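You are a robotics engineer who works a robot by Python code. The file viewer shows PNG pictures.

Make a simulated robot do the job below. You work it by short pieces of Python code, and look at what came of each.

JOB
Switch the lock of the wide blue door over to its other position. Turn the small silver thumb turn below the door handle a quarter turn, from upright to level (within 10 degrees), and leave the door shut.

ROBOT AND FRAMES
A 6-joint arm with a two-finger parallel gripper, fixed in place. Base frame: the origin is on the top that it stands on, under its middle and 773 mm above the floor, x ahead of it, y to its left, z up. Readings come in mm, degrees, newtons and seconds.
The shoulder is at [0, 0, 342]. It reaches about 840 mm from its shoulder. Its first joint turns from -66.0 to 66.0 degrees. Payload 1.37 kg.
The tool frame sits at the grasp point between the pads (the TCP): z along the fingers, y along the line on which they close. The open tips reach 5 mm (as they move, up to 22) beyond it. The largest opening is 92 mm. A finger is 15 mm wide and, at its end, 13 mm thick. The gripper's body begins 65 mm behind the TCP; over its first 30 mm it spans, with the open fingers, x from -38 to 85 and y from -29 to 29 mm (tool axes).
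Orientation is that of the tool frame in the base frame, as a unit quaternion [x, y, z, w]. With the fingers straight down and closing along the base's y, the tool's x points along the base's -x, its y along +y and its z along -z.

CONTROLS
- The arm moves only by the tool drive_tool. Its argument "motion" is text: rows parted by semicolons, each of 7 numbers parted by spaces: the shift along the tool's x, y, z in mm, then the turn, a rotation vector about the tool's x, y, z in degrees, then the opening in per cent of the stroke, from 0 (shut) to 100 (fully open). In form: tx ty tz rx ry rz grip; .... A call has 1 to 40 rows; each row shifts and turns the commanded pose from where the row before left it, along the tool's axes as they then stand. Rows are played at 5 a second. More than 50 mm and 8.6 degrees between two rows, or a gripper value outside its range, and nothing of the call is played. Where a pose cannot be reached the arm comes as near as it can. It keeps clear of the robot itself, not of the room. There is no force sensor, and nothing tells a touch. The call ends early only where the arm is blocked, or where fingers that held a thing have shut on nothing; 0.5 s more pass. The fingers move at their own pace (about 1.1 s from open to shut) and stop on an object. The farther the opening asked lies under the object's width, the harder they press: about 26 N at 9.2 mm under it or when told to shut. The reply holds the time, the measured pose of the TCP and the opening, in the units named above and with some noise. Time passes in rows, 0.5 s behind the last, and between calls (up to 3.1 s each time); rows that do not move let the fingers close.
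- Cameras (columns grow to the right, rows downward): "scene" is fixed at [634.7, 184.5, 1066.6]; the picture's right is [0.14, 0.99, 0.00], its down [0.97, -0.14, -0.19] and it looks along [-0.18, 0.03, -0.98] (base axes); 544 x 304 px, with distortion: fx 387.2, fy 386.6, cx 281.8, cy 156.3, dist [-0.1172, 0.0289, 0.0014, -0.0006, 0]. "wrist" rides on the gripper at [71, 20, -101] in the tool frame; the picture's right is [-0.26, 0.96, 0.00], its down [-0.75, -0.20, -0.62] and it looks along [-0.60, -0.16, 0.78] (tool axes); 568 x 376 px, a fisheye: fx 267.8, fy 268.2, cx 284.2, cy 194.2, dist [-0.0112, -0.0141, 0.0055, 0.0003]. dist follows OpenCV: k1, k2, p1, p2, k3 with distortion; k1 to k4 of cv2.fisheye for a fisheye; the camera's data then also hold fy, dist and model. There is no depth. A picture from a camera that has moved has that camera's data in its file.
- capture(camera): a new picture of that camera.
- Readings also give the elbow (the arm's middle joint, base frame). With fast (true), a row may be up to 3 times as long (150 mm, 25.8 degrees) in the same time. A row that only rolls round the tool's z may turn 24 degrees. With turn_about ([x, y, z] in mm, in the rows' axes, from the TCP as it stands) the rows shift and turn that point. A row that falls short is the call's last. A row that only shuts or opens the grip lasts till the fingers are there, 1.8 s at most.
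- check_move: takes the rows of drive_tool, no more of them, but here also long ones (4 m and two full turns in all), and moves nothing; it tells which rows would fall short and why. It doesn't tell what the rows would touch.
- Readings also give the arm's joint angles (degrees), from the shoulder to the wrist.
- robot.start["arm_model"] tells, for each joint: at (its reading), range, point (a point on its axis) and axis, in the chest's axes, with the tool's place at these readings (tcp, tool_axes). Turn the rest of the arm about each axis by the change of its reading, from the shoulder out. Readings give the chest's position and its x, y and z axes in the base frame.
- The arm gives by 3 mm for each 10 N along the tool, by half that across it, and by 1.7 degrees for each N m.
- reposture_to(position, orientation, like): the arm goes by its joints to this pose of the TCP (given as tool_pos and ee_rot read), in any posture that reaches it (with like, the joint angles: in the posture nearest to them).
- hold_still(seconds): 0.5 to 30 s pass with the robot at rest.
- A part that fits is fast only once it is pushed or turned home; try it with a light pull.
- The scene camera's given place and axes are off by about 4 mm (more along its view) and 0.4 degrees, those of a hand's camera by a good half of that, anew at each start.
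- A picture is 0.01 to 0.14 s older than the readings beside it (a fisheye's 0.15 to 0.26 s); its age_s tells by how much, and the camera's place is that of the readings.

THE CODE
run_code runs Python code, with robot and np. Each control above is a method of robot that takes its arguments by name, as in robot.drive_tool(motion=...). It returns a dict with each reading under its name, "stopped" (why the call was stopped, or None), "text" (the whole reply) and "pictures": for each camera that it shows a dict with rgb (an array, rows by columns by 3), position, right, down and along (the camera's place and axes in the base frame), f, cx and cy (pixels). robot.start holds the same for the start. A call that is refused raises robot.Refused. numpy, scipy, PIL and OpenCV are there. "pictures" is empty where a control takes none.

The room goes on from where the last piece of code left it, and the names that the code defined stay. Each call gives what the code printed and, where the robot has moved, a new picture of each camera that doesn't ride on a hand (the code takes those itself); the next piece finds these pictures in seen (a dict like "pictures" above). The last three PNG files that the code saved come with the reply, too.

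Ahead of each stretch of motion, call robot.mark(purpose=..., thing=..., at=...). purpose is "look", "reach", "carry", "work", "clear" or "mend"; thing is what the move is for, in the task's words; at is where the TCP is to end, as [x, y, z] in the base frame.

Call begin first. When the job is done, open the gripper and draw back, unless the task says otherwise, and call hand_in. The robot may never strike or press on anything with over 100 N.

Request:
begin()

```text
The code runs in /workdir/runs/start0.
clock: 0.0
tool_pos: [340.9, -27.9, 337.6]
ee_rot: [0.001, 1.0, 0.0, 0.001]
finger_gap: 92.2
joint angles: [4.6, 12.0, 0.0, 117.2, 0.0, 50.7, -4.6]
elbow: [104.8, -9.4, 684.8]
chest position: [0.2, -0.4, 342.4]
chest axes: [[1.0, 0.0002, 0.0], [-0.0002, 1.0, 0.0], [0.0, 0.0, 1.0]]
at 0 s; pictures: scene
```

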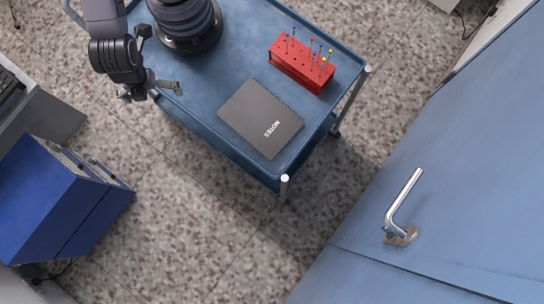

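```python
import pprint
from PIL import Image
s=robot.start
for k,v in s.items():
    if k!='pictures': print(k); pprint.pprint(v)
for k,p in s['pictures'].items():
    print(k,{a:b for a,b in p.items() if a!='rgb'})
r=robot.capture(camera='wrist')
pw=r['pictures']['wrist']
print({a:b for a,b in pw.items() if a!='rgb'})
Image.fromarray(pw['rgb']).resize((1136,752),Image.LANCZOS).save('w0.png')
ps=s['pictures']['scene']
Image.fromarray(ps['rgb']).resize((1632,912),Image.LANCZOS).save('s0.png')
Image.fromarray(ps['rgb']).crop((350,150,460,280)).resize((880,1040),Image.BICUBIC).save('s0c.png')
```

```text
stopped
None
text
('clock: 0.0\n'
 'tool_pos: [340.9, -27.9, 337.6]\n'
 'ee_rot: [0.001, 1.0, 0.0, 0.001]\n'
 'finger_gap: 92.2\n'
 'joint angles: [4.6, 12.0, 0.0, 117.2, 0.0, 50.7, -4.6]\n'
 'elbow: [104.8, -9.4, 684.8]\n'
 'chest position: [0.2, -0.4, 342.4]\n'
 'chest axes: [[1.0, 0.0002, 0.0], [-0.0002, 1.0, 0.0], [0.0, 0.0, 1.0]]')
clock
0.0
tool_pos
[340.9, -27.9, 337.6]
ee_rot
[0.001, 1.0, 0.0, 0.001]
finger_gap
92.2
joint angles
[4.6, 12.0, 0.0, 117.2, 0.0, 50.7, -4.6]
elbow
[104.8, -9.4, 684.8]
chest position
[0.2, -0.4, 342.4]
chest axes
[[1.0, 0.0002, 0.0], [-0.0002, 1.0, 0.0], [0.0, 0.0, 1.0]]
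arm_model
{'at': [4.64, 12.01, 0.0, 117.18, -0.02, 50.74, -4.59],
 'axis': [[0.0, 0.0, -1.0],
          [0.0809, 0.9967, 0.0],
          [0.0, 0.0, 0.0],
          [0.0809, 0.9967, 0.0],
          [0.7725, -0.0627, -0.6319],
          [0.0807, 0.9967, -0.0003],
          [0.0013, -0.0004, -1.0]],
 'point': [[0.0, 0.0, -122.0],
           [0.0, 0.0, 0.0],
           [22.3, -1.8, 105.2],
           [104.0, -8.4, 344.2],
           [192.9, -15.7, 310.9],
           [340.8, -27.7, 189.9],
           [340.9, -27.7, 121.9]],
 'range': [[-64.0, 64.0],
           [-84.0, 118.0],
           [0.0, 0.0],
           [2.0, 147.0],
           [-164.0, 164.0],
           [-115.0, 115.0],
           [-172.0, 172.0]],
 'slides': [False, False, False, False, False, False, False],
 'tcp': [341.0, -27.7, -4.1],
 'tool_axes': [[-1.0, 0.0006, -0.0013],
               [0.0006, 1.0, -0.0004],
               [0.0013, -0.0004, -1.0]]}
scene {'position': array([ 634.7,  184.5, 1066.6]), 'right': array([0.1389, 0.9903, 0.    ]), 'down': array([ 0.9732, -0.1365, -0.1852]), 'along': array([-0.1834,  0.0257, -0.9827]), 'f': 387.2, 'cx': 281.8, 'cy': 156.3, 'fy': 386.6, 'dist': array([-0.1172,  0.0289,  0.0014, -0.0006,  0.    ]), 'model': 'radial', 'age_s': 0.046}
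wrist {'position': array([270.3,  -8.7, 439.3]), 'right': array([2.632e-01, 9.648e-01, 9.000e-04]), 'down': array([ 0.7518, -0.2056,  0.6267]), 'along': array([ 0.6047, -0.1643, -0.7794]), 'f': 267.8, 'cx': 284.2, 'cy': 194.2, 'fy': 268.2, 'dist': array([-0.0112, -0.0141,  0.0055,  0.0003]), 'model': 'fisheye', 'age_s': 0.213}
{'position': array([270.3,  -8.7, 439.3]), 'right': array([2.632e-01, 9.648e-01, 9.000e-04]), 'down': array([ 0.7518, -0.2056,  0.6267]), 'along': array([ 0.6047, -0.1643, -0.7794]), 'f': 267.8, 'cx': 284.2, 'cy': 194.2, 'fy': 268.2, 'dist': array([-0.0112, -0.0141,  0.0055,  0.0003]), 'model': 'fisheye', 'age_s': 0.213}
at 0 s; pictures: w0.png, s0.png, s0c.png
```

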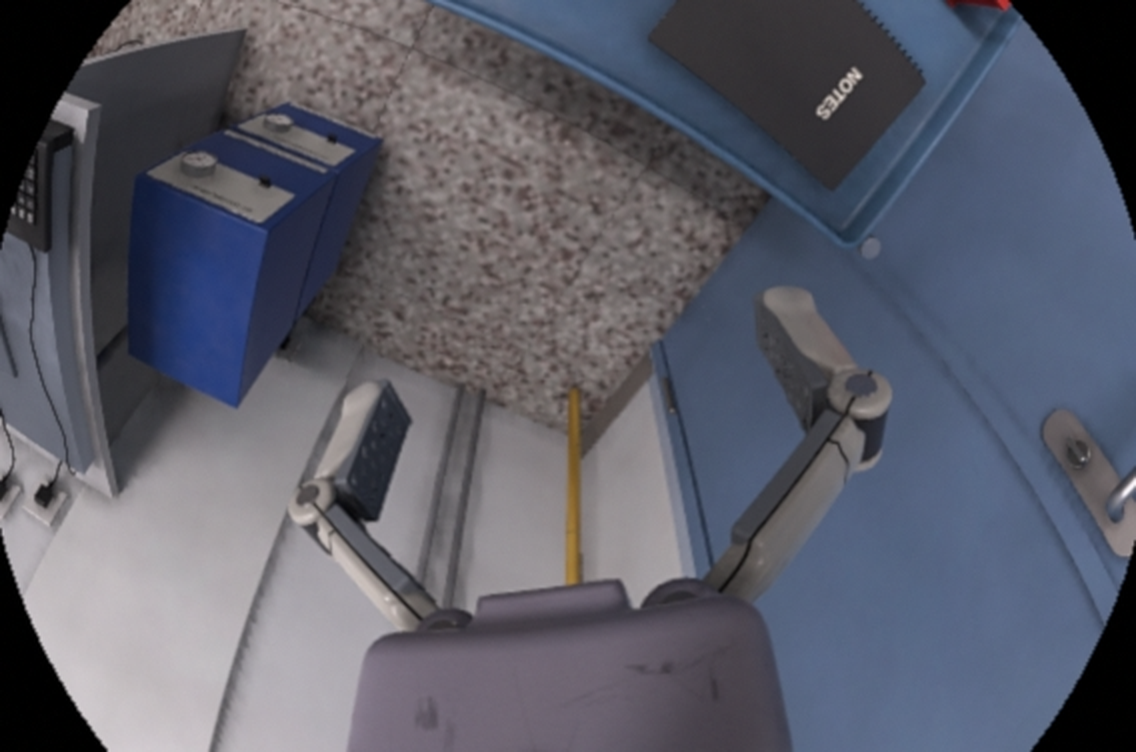

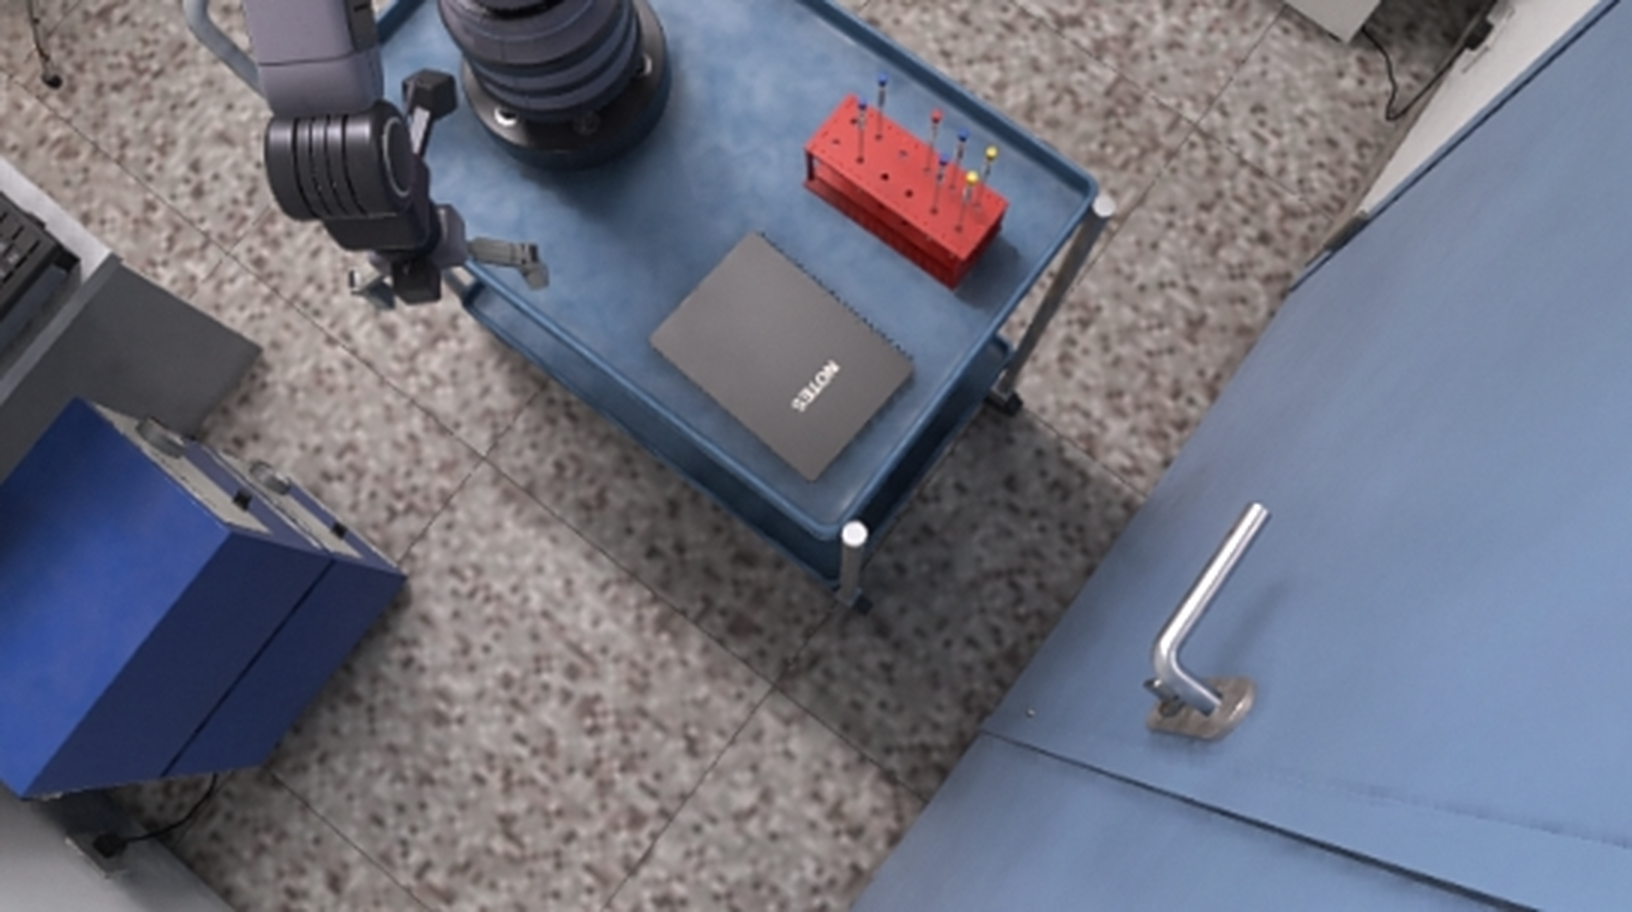

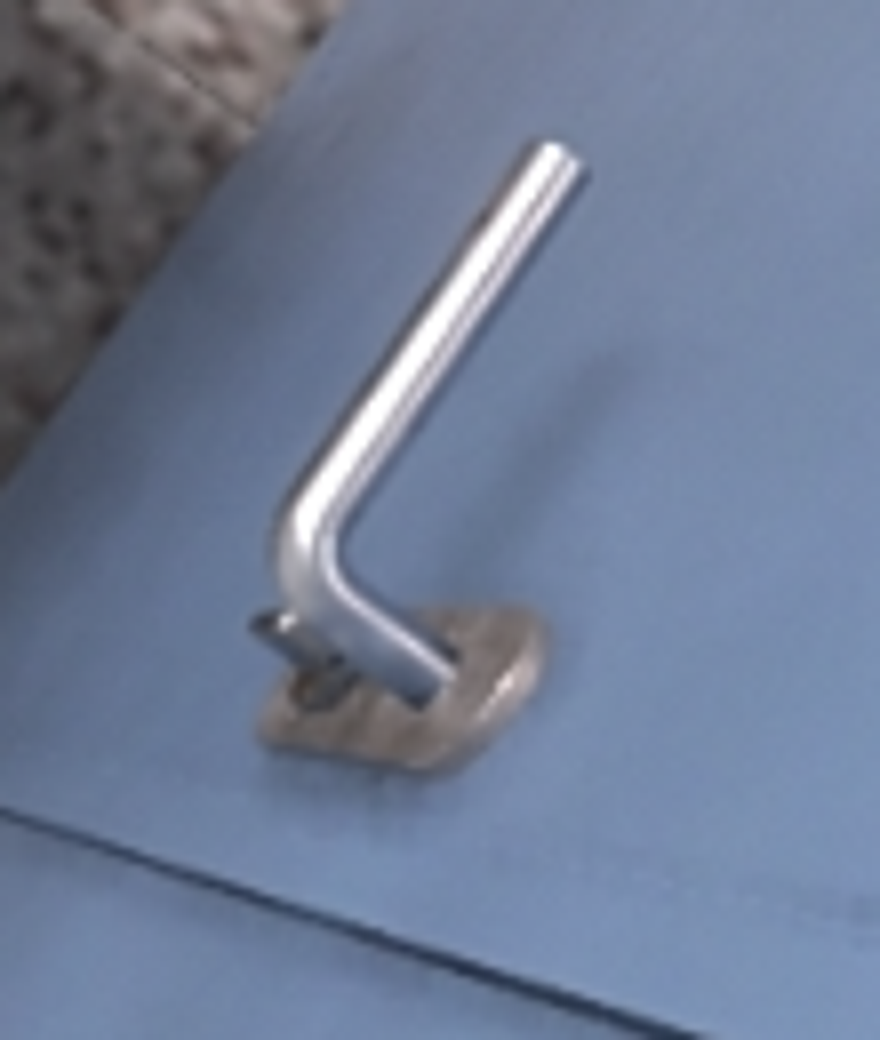

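```python
import cv2
from scipy.spatial.transform import Rotation as Rot
np.set_printoptions(precision=3,suppress=True)
def KK(p): return np.array([[p['f'],0,p['cx']],[0,p['fy'],p['cy']],[0,0,1.]])
def RR(p): return np.stack([p['right'],p['down'],p['along']],1)
def ray(p,u,v):
    pt=np.array([[[u,v]]],float)
    if p['model']=='fisheye': n=cv2.fisheye.undistortPoints(pt,KK(p),np.array(p['dist']))[0,0]
    else: n=cv2.undistortPoints(pt,KK(p),np.array(p['dist']))[0,0]
    d=RR(p)@np.array([n[0],n[1],1]); return np.array(p['position']),d/np.linalg.norm(d)
def proj(p,X):
    X=np.atleast_2d(X).astype(float); c=(X-p['position'])@RR(p)
    if p['model']=='fisheye': return cv2.fisheye.projectPoints(c[None],np.zeros(3),np.zeros(3),KK(p),np.array(p['dist']))[0][0]
    return cv2.projectPoints(c,np.zeros(3),np.zeros(3),KK(p),np.array(p['dist']))[0][:,0]
def tri(rs):
    A=np.zeros((3,3));b=np.zeros(3)
    for o,d in rs:
        M=np.eye(3)-np.outer(d,d);A+=M;b+=M@o
    X=np.linalg.solve(A,b)
    return X,[np.linalg.norm(np.cross(X-o,d)) for o,d in rs]
def onz(p,u,v,z):
    o,d=ray(p,u,v); return o+d*(z-o[2])/d[2]
def crop(p,box,k,name):
    im=Image.fromarray(p['rgb']).crop(box); im.resize((im.width*k,im.height*k),Image.BICUBIC).save(name)
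pts=np.array([onz(ps,(u+.5)/3-.5,(v+.5)/3-.5,-768) for u,v in [(850,910),(980,735),(1145,497),(1290,295)]])
print(pts)
d=pts[-1]-pts[0];print(np.degrees(np.arctan2(d[1],d[0])))
print(tri([ray(ps,350+290/8,150+640/8),ray(pw,538,226.5)]))
crop(pw,(500,180,568,300),8,'w0c.png')
```

```text
[[ 968.918  143.275 -768.   ]
 [ 736.072  379.615 -768.   ]
 [ 403.169  703.388 -768.   ]
 [  97.629 1017.076 -768.   ]]
134.91753039886277
(array([669.126, 414.251, 205.602]), [np.float64(1.9807214323201652), np.float64(1.9807214323202535)])
at 0 s; pictures: w0c.png
```

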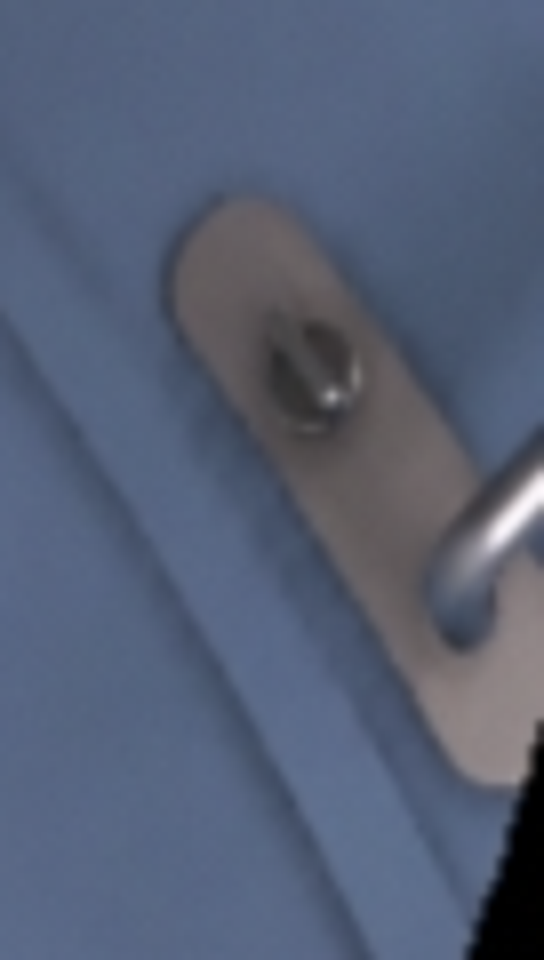

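```python
from scipy.optimize import least_squares
am=s['arm_model']; chest=np.array(s['chest position'])
def fk(q,allp=False):
    R=np.eye(3);t=np.zeros(3);P=[]
    for i in range(7):
        a=np.array(am['axis'][i]);p=np.array(am['point'][i])
        P.append(R@p+t+chest)
        if np.linalg.norm(a)<.5: continue
        Ri=Rot.from_rotvec(a/np.linalg.norm(a)*np.radians(q[i]-am['at'][i])).as_matrix()
        t=R@(p-Ri@p)+t;R=R@Ri
    out=(R@np.array(am['tcp'])+t+chest,R@np.array(am['tool_axes']).T)
    return out+(np.array(P),) if allp else out
def ik(p,R,q0):
    idx=[0,1,3,4,5,6]
    def f(x):
        q=np.zeros(7);q[idx]=x;pp,Rr=fk(q)
        return np.r_[pp-p,300*Rot.from_matrix(Rr@R.T).as_rotvec()]
    r=least_squares(f,np.array(q0,float)[idx]);q=np.zeros(7);q[idx]=r.x;return q,r.cost
n=np.array([1,1,0])/2**.5; tt=np.array([-1,1,0])/2**.5; up=np.array([0,0,1.])
Rg=np.stack([-up,np.cross(n,-up),n],1);print(Rg)
T=np.array([669,414,205.6])
for b in [110,50,0]:
    print(b,ik(T-b*n,Rg,[-27,40,0,90,20,-45,0]))
qp=ik(T-100*n,Rg,[-27,40,0,90,20,-45,0])[0]
for a in np.linspace(0,1,9):
    q=np.array(am['at'])*(1-a)+qp*a;p,R=fk(q);print(p,R[:,2],p+R@[85,20,-101])
print('rack',onz(ps,302,62,60),'post',onz(ps,284,178,20),onz(ps,367,68,20))
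print('handle',tri([ray(ps,350+435/8,150+685/8),ray(pw,500+465/8-.5,180+620/8-.5)]))
for uv in [(560,160),(305,540),(435,685)]:
    X=onz(ps,350+uv[0]/8-.5,150+uv[1]/8-.5,277);print(X,X@n,X@tt)
for uv in [(258,620),(330,690)]:
    X=onz(ps,350+uv[0]/8-.5,150+uv[1]/8-.5,203);print(X,X@n,X@tt)
```

```text
[[-0.    -0.707  0.707]
 [-0.     0.707  0.707]
 [-1.     0.     0.   ]]
110 (array([-23.72 ,  68.525,   0.   ,  85.425, -23.438, -65.839,  10.066]), np.float64(2.0125081521965247e-26))
50 (array([-25.98 ,  74.662,   0.   ,  67.064, -23.707, -54.147,  14.427]), np.float64(1.538560688953757e-26))
0 (array([-27.538,  82.994,   0.   ,  45.223, -26.954, -41.45 ,  20.869]), np.float64(4.269557121541674e-23))
[341.2 -28.1 338.3] [ 0.001 -0.    -1.   ] [256.081  -8.009 439.181]
[415.039 -13.825 314.964] [ 0.2   -0.034 -0.979] [310.452   3.596 396.107]
[483.603  13.748 294.564] [ 0.394 -0.021 -0.919] [363.866  22.993 352.905]
[542.859  54.105 276.724] [ 0.567  0.041 -0.823] [413.672  50.975 310.295]
[589.024 105.369 260.911] [ 0.703  0.145 -0.696] [456.944  87.525 268.821]
[618.99 164.38 246.51] [ 0.791  0.28  -0.544] [490.751 131.672 228.878]
[630.72  226.952 232.888] [ 0.821  0.432 -0.373] [512.479 181.467 190.742]
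[623.54  288.251 219.438] [ 0.792  0.581 -0.19 ] [520.155 234.08  154.607]
[598.289 343.289 205.6  ] [0.707 0.707 0.   ] [512.729 286.014 120.6  ]
rack [188.418 304.155  60.   ] post [499.829 209.442  20.   ] [214.069 494.164  20.   ]
handle (array([682.429, 428.155, 284.355]), [np.float64(2.0611317593157747), np.float64(2.0611317593158596)])
[555.137 486.831 277.   ] 736.782725612204 -48.29938632259409
[642.075 401.314 277.   ] 737.7872375889675 -170.24383401400615
[683.137 428.023 277.   ] 785.708703615072 -180.39309104258317
[662.541 404.56  203.   ] 754.5540311002093 -182.42016982451398
[684.51  421.222 203.   ] 781.8703958174623 -186.17261036952414
at 0 s; pictures: none, as the robot has not moved
```

```python
P1=T-90*n
q1=ik(P1,Rg,qp)[0]
robot.mark(purpose='reach',thing='silver thumb turn',at=[float(x) for x in P1])
r=robot.reposture_to(position=[float(x) for x in P1],orientation=[float(x) for x in Rot.from_matrix(Rg).as_quat()],like=[float(x) for x in q1])
print(r['text'])
r=robot.capture(camera='wrist');pw1=r['pictures']['wrist'];print(r['text'])
Image.fromarray(pw1['rgb']).resize((1136,752),Image.LANCZOS).save('w1.png')
print(proj(pw1,T))
```

```text
clock: 2.9
tool_pos: [604.1, 350.1, 205.8]
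ee_rot: [-0.272, 0.653, 0.272, 0.653]
finger_gap: 92.2
joint angles: [-24.4, 70.3, 0.0, 79.9, -23.6, -62.2, 11.4]
elbow: [318.9, 144.8, 434.2]
chest position: [0.2, -0.4, 342.4]
chest axes: [[1.0, 0.0, 0.0], [0.0, 1.0, 0.0], [0.0, 0.0, 1.0]]
taken
[[282.588 111.583]]
at 3 s; pictures: scene, w1.png
```

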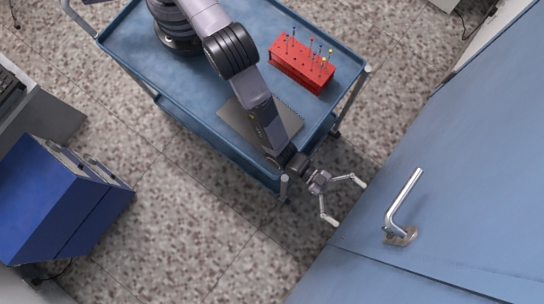

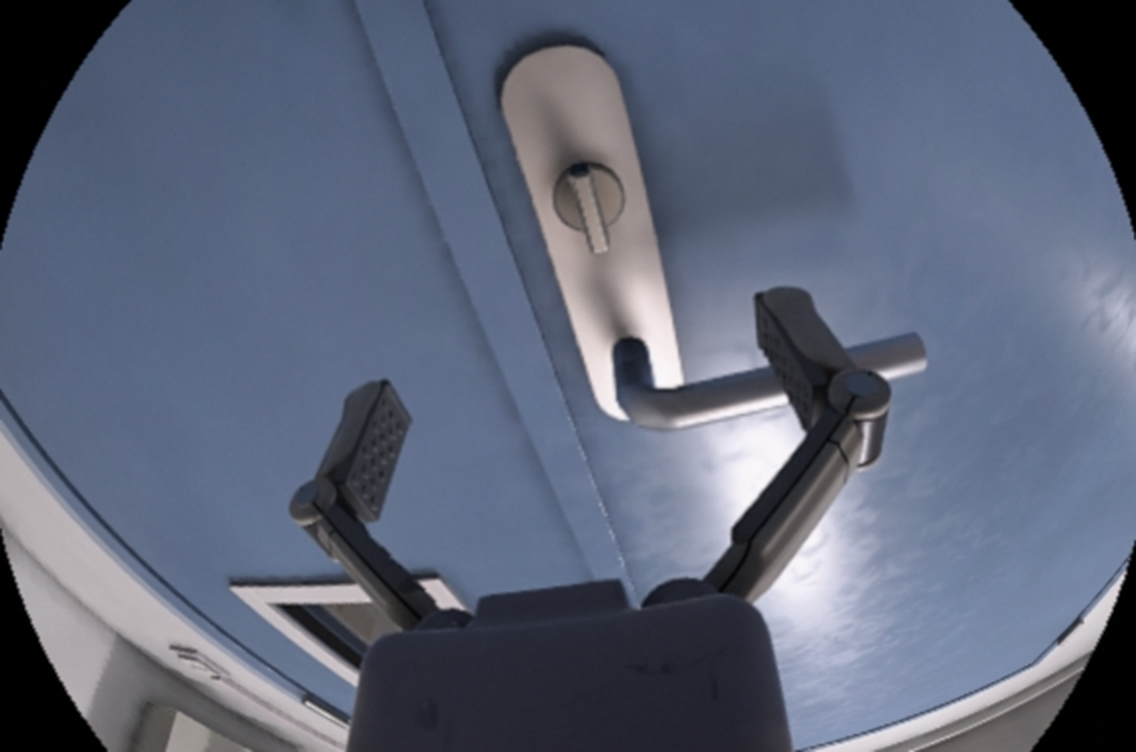

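```python
def avgcap(cam,N=6):
    L=[robot.capture(camera=cam)['pictures'][cam] for _ in range(N)]
    p=dict(L[0]);p['rgb']=np.mean([l['rgb'] for l in L],0).round().astype(np.uint8)
    for k in ['position','right','down','along']: p[k]=np.mean([l[k] for l in L],0)
    return p
pw1=avgcap('wrist',4);ps1=avgcap('scene',4)
print({a:b for a,b in pw1.items() if a!='rgb'})
crop(pw1,(260,70,330,140),14,'w1c.png')
crop(ps1,(375,215,425,255),20,'s1c.png')
def rect(p,dn,t0,t1,z0,z1,k):
    ts=np.arange(t1,t0,-1/k);zs=np.arange(z1,z0,-1/k)
    A,B=np.meshgrid(ts,zs);X=dn*n+A[...,None]*tt+B[...,None]*up
    uv=proj(p,X.reshape(-1,3)).reshape(A.shape+(2,)).astype(np.float32)
    return cv2.remap(p['rgb'],uv[...,0],uv[...,1],cv2.INTER_CUBIC)
Image.fromarray(np.hstack([rect(p,782,-230,-130,130,340,4) for p in (pw,pw1,ps1)])).save('rect.png')
```

```text
{'position': array([520.2, 293. , 135. ]), 'right': array([-0.685,  0.681,  0.26 ]), 'down': array([-0.297, -0.587,  0.753]), 'along': array([0.665, 0.439, 0.604]), 'f': 267.8, 'cx': 284.2, 'cy': 194.2, 'fy': 268.2, 'dist': array([-0.011, -0.014,  0.005,  0.   ]), 'model': 'fisheye', 'age_s': 0.202}
at 3 s; pictures: w1c.png, s1c.png, rect.png
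```

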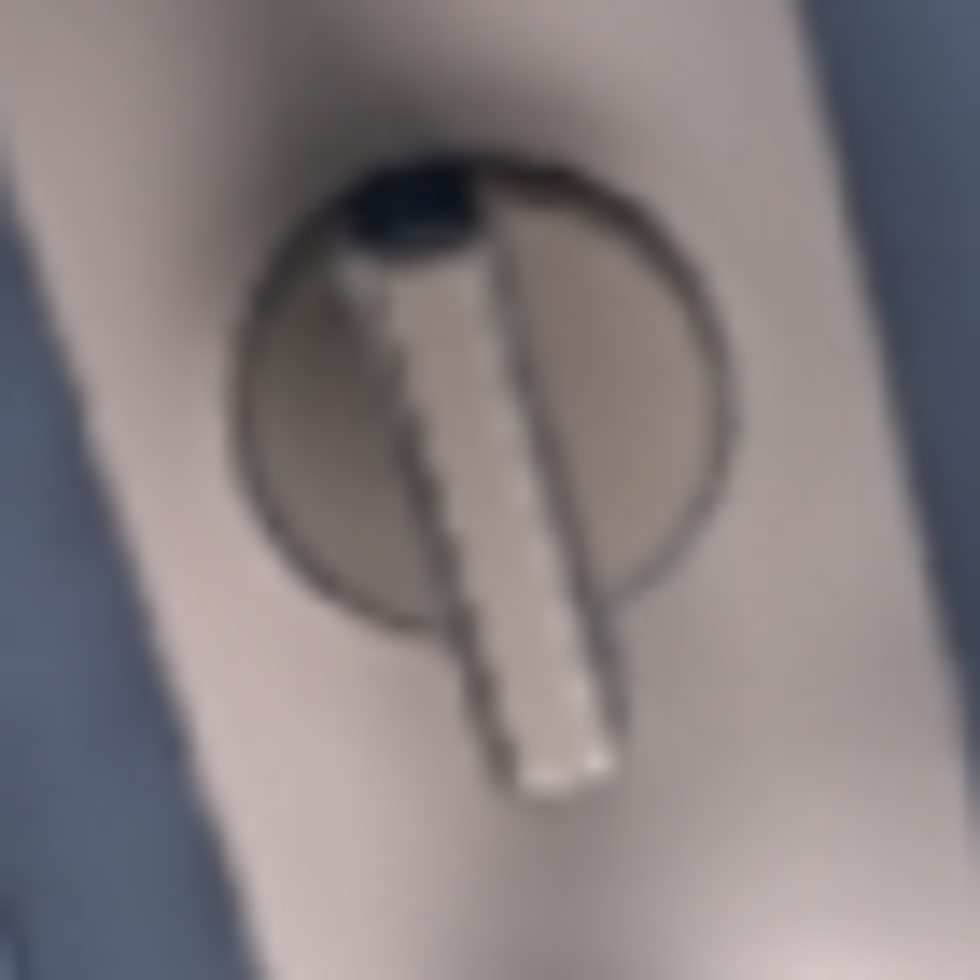

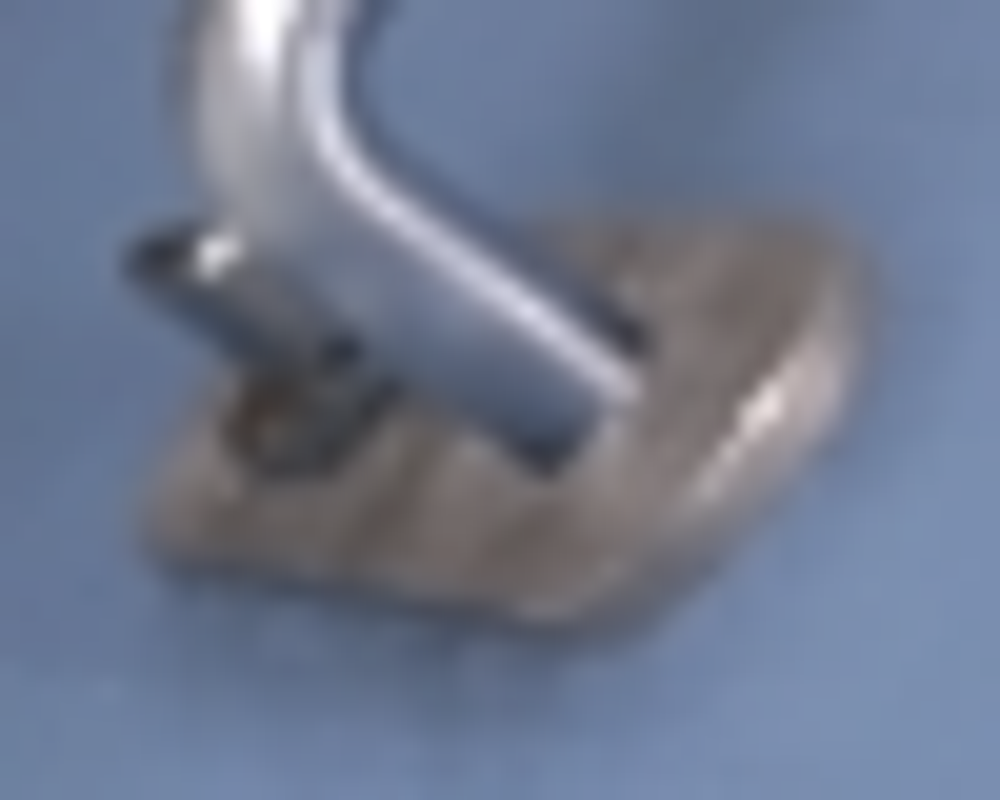

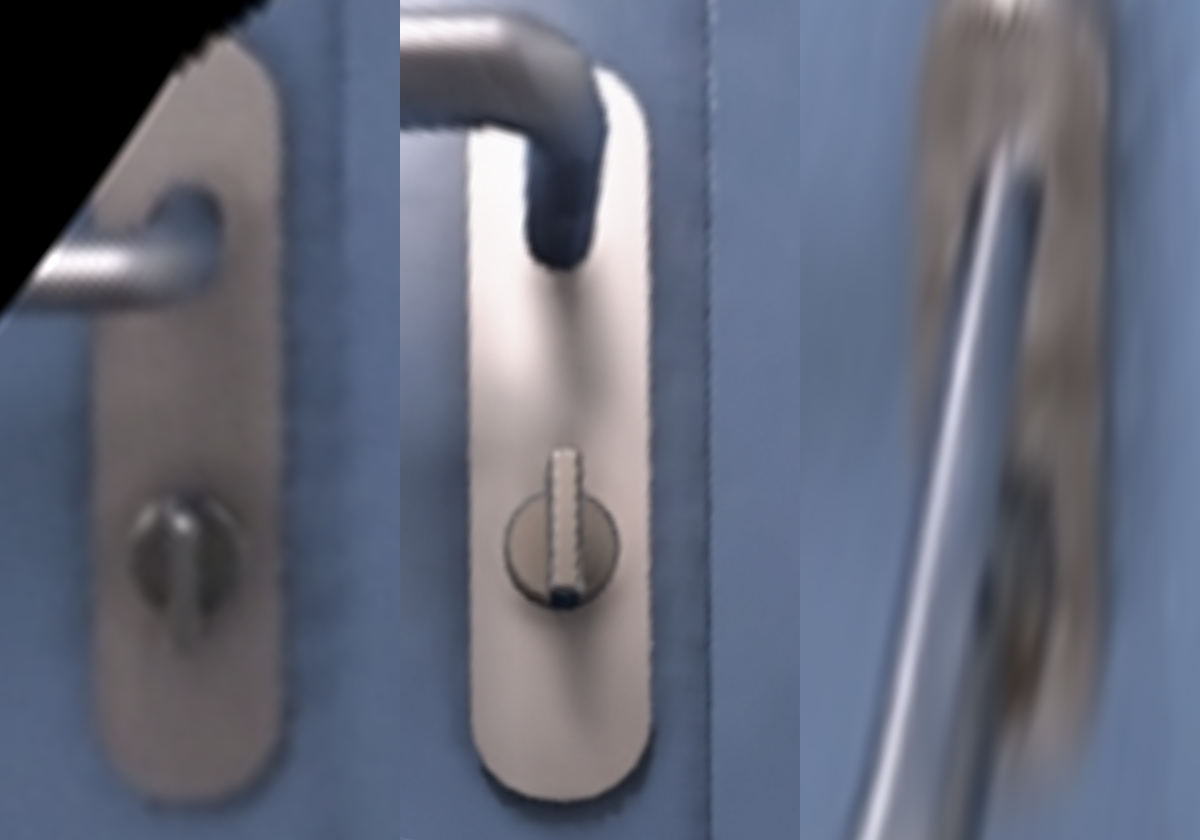

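```python
crop(ps1,(305,160,385,240),12,'s1f.png')
crop(pw1,(135,170,235,280),9,'w1l.png')
crop(pw1,(360,130,460,240),9,'w1r.png')
Pn=np.array([604.1,350.1,205.8]);Rn=Rot.from_quat([-0.272,0.653,0.272,0.653]).as_matrix()
print(Rn,Pn@n,Pn@tt)
for sy in(-1,1):
    for sx in (-7.5,7.5):
        X=Pn+Rn@[sx,sy*46.1,5]
        print(sy,sx,(proj(ps1,X)[0]+.5-[305,160])*12,(proj(pw1,X)[0]+.5-([135,170] if sy<0 else [360,130]))*9)
```

```text
[[ 0.    -0.71   0.704]
 [ 0.     0.704  0.71 ]
 [-1.     0.    -0.   ]] 674.7212906082036 -179.60512242138304
-1 -7.5 [474.944 756.168] [632.259 335.233]
-1 7.5 [462.141 757.526] [521.455 141.548]
1 -7.5 [760.798 351.846] [175.916 362.171]
1 7.5 [743.454 360.018] [158.153 123.714]
at 3 s; pictures: s1f.png, w1l.png, w1r.png
```

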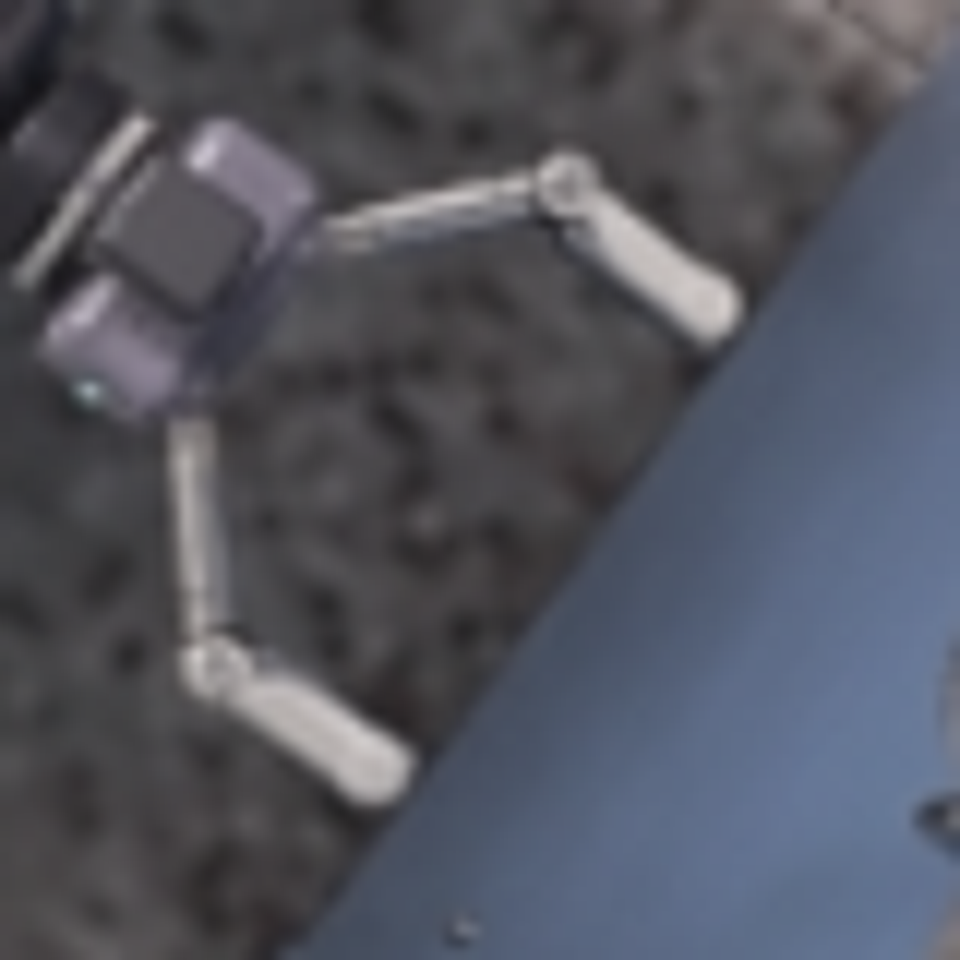

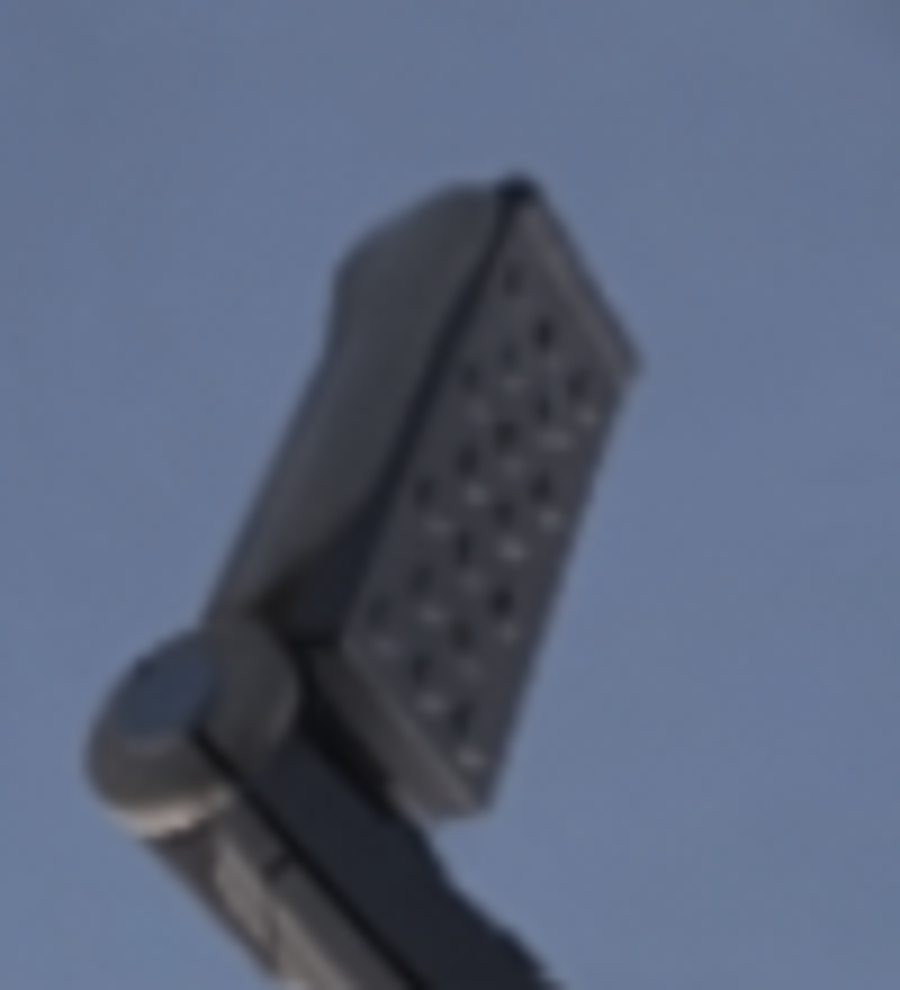

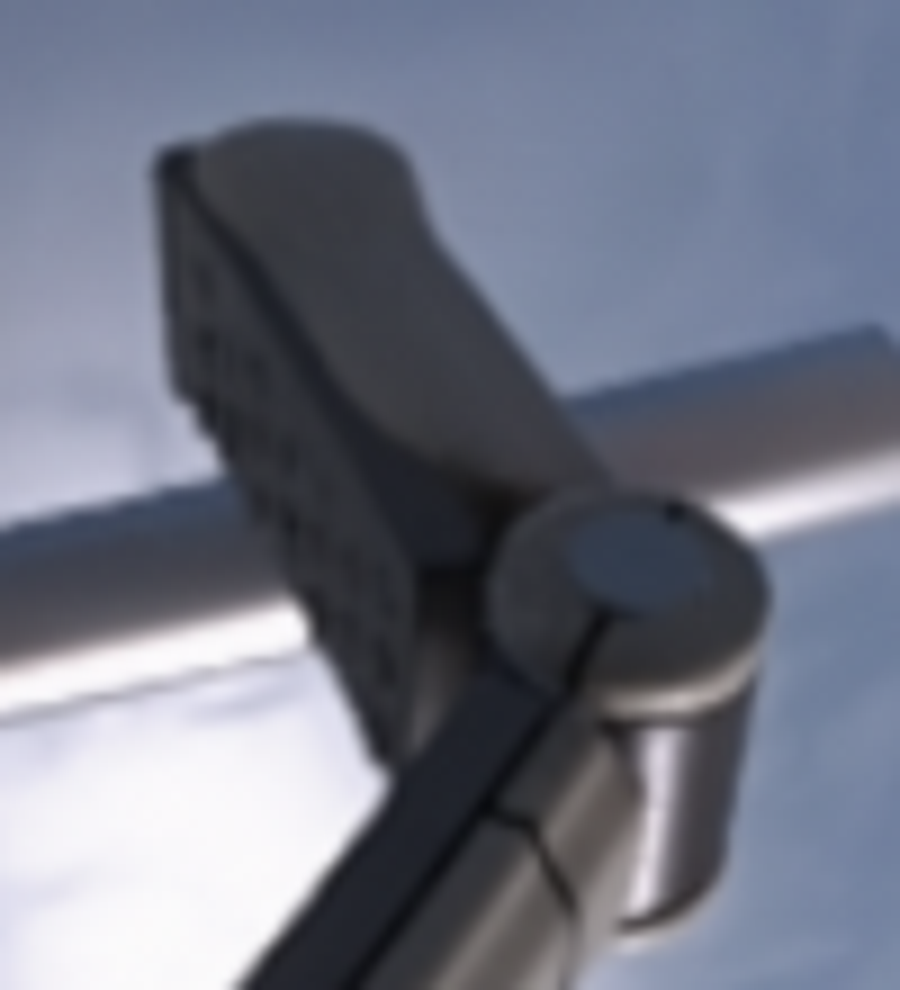

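```python
def cs(p):
    p=dict(p);p['cx']-=4.2;p['cy']+=0.3;return p
def cw(p):
    p=dict(p);p['position']=p['position']-1.4*p['down']-0.2*p['right'];p['cy']+=0.3;return p
def D(X): return np.array([X@n,X@tt,X[2]])
def W(a,b,c): return a*n+b*tt+c*up
def px(box,k,u,v): return box[0]+u/k-.5,box[1]+v/k-.5
def onn(p,u,v,dn):
    o,d=ray(p,u,v);return o+d*(dn-o@n)/(d@n)
bw=(260,70);bs=(375,215)
for name,a,b in [('top front',(565,785),(215,250)),('bottom front',(425,265),(135,258)),('rosette',(487,408),(315,408))]:
    X,e=tri([ray(cw(pw1),*px(bw,14,*a)),ray(cs(ps1),*px(bs,20,*b))]);print(name,D(X),np.round(e,1))
print(D(tri([ray(cw(pw1),*px(bw,14,487,408)),ray(cw(pw),*px((500,180),8,314,374))])[0]))
pts=np.array([onz(cs(ps),(u+.5)/3-.5,(v+.5)/3-.5,-768) for u,v in [(850,910),(980,735),(1145,497),(1290,295)]]);print([D(x) for x in pts])
X,e=tri([ray(cw(pw1),922/2-.5,352/2-.5),ray(cs(ps1),*px((350,150),8,562,155))]);print('lever end',D(X),e)
```

```text
top front [ 764.951 -172.122  217.844] [1.9 1.9]
bottom front [ 764.879 -172.547  186.936] [2.4 2.4]
rosette [ 787.433 -174.482  202.486] [4.5 4.5]
[ 779.162 -172.24   200.218]
[array([ 800.961, -571.215, -768.   ]), array([ 803.838, -239.223, -768.   ]), array([ 798.141,  225.943, -768.   ]), array([ 804.812,  665.103, -768.   ])]
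lever end [741.412 -40.738 280.816] [np.float64(1.8817860821673051), np.float64(1.881786082167345)]
at 3 s; pictures: none, as the robot has not moved
```

```python
cmdP=P1.copy();cmdR=Rg.copy();cmdG=100.
def rows_to(P,R,G,N,ease=True):
    rows=[];p0,R0=cmdP.copy(),cmdR.copy();rv=Rot.from_matrix(cmdR.T@R).as_rotvec()
    for i in range(1,N+1):
        a=i/N; b=(1-np.cos(np.pi*a))/2 if ease else a
        p=cmdP+(P-cmdP)*b;Ri=cmdR@Rot.from_rotvec(rv*b).as_matrix()
        rows.append(np.r_[R0.T@(p-p0),np.degrees(Rot.from_matrix(R0.T@Ri).as_rotvec()),cmdG+(G-cmdG)*a]);p0,R0=p,Ri
    return rows
def txt(rows): return '; '.join(' '.join('%.3f'%x for x in r) for r in rows)
def go(P,R,G,N,ease=True):
    global cmdP,cmdR,cmdG
    r=robot.drive_tool(motion=txt(rows_to(P,R,G,N,ease)));cmdP,cmdR,cmdG=P.copy(),R.copy(),G
    rep(r);return r
def rep(r):
    print(r['text']);print('stopped',r['stopped'],'door coords',D(np.array(r['tool_pos'])),'rot vs Rg',np.degrees(Rot.from_matrix(Rg.T@Rot.from_quat(r['ee_rot']).as_matrix()).as_rotvec()))
P2=W(732,-171.5,202)
robot.mark(purpose='reach',thing='silver thumb turn',at=[float(x) for x in P2])
r2=go(P2,Rg,32,6)
pw2=avgcap('wrist',4);ps2=avgcap('scene',4)
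Image.fromarray(pw2['rgb']).resize((1136,752),Image.LANCZOS).save('w2.png')
crop(pw2,(245,95,365,215),8,'w2c.png')
crop(ps2,(345,195,425,255),14,'s2c.png')
```

```text
clock: 4.6
tool_pos: [637.8, 397.5, 199.6]
ee_rot: [-0.27, 0.652, 0.27, 0.654]
finger_gap: 29.5
joint angles: [-27.5, 77.2, 0.0, 61.6, -22.6, -51.2, 14.6]
elbow: [315.6, 164.7, 390.9]
joints allow a turn about the tool's z of: [150.0, -180.0]
chest position: [0.2, -0.4, 342.4]
chest axes: [[1.0, 0.0, 0.0], [0.0, 1.0, 0.0], [0.0, 0.0, 1.0]]
stopped None door coords [ 732.068 -169.918  199.6  ] rot vs Rg [ 0.072 -0.15  -0.062]
at 5 s; pictures: scene, w2.png, w2c.png, s2c.png
```

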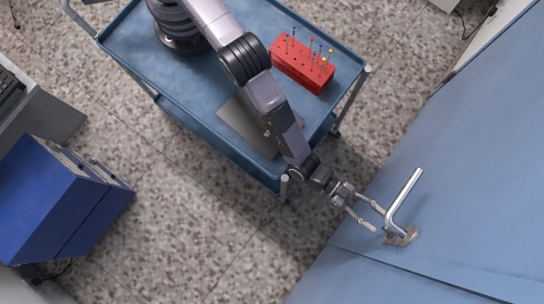

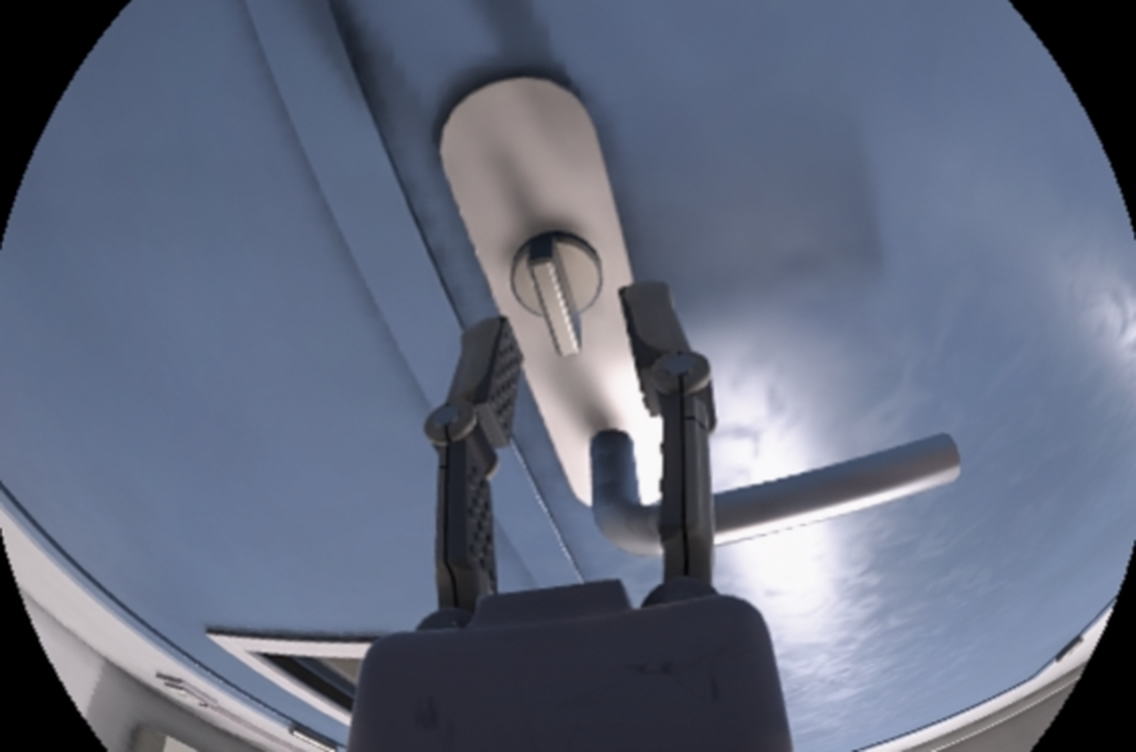

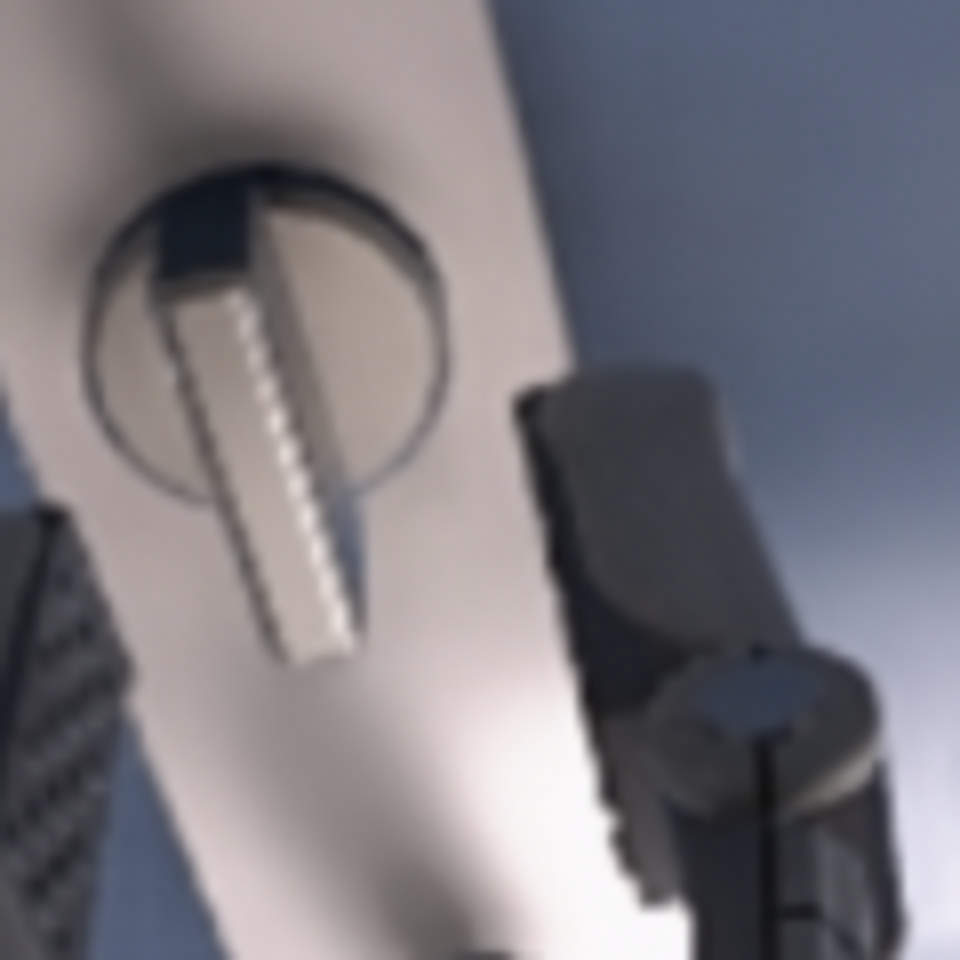

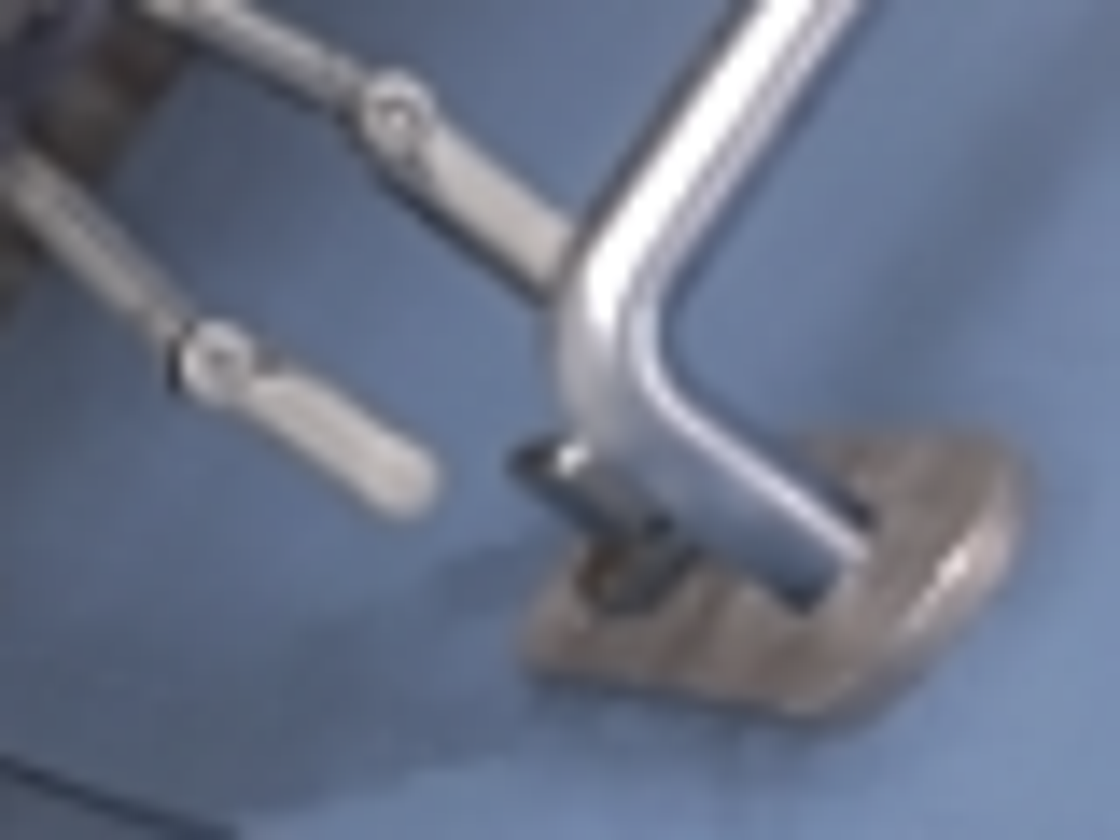

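```python
b2=(245,95)
print(D(pw1['position']),D(pw2['position']))
for name,a,c,b in [('top front',(565,785),(322,655),(215,250)),('bottom front',(428,268),(203,295),(135,258)),('rosette',(487,412),(268,358),(315,408))]:
    rs=[ray(cw(pw1),*px(bw,14,*a)),ray(cw(pw2),*px(b2,8,*c)),ray(cs(ps1),*px(bs,20,*b))]
    for m in (2,3):
        X,e=tri(rs[:m]);print(name,m,D(X),np.round(e,1))
# pad corners in tool frame
P2m=np.array(r2['tool_pos']);R2m=Rot.from_quat(r2['ee_rot']).as_matrix()
for uv,x in [((65,508),7.5),((135,680),-7.5),((515,398),7.5)]:
    o,d=ray(cw(pw2),*px(b2,8,*uv));o=R2m.T@(o-P2m);d=R2m.T@d;print(o+d*(x-o[0])/d[0])
def grid(im,k,t1,z1):
    im=im.copy()
    u=int((t1+171)*k);v=int((z1-202)*k);im[:,u]=(255,0,0);im[v,:]=(255,0,0);return im
Image.fromarray(np.vstack([np.hstack([grid(rect(cw(p),dn,-196,-146,177,227,8),8,-146,227) for dn in (764,780,784)]) for p in (pw1,pw2)])).save('rect.png')
Image.fromarray(np.hstack([rect(cw(p),786,-260,-20,130,340,3) for p in (pw1,pw2)])).save('rect2.png')
```

```text
[ 575.019 -160.655  135.   ] [ 631.729 -150.755  128.9  ]
top front 2 [ 758.214 -171.749  213.917] [2.2 2.2]
top front 3 [ 764.886 -172.998  217.508] [2.9 1.8 1. ]
bottom front 2 [ 754.123 -171.172  182.949] [2.3 2.3]
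bottom front 3 [ 764.801 -173.239  186.649] [3.3 1.6 1.7]
rosette 2 [ 771.855 -171.191  196.858] [2.3 2.3]
rosette 3 [ 787.29  -174.833  202.762] [4.8 0.6 4.2]
[  7.5   -15.317  19.013]
[ -7.5   -15.509  20.199]
[ 7.5   14.437 19.384]
at 5 s; pictures: rect.png, rect2.png
```

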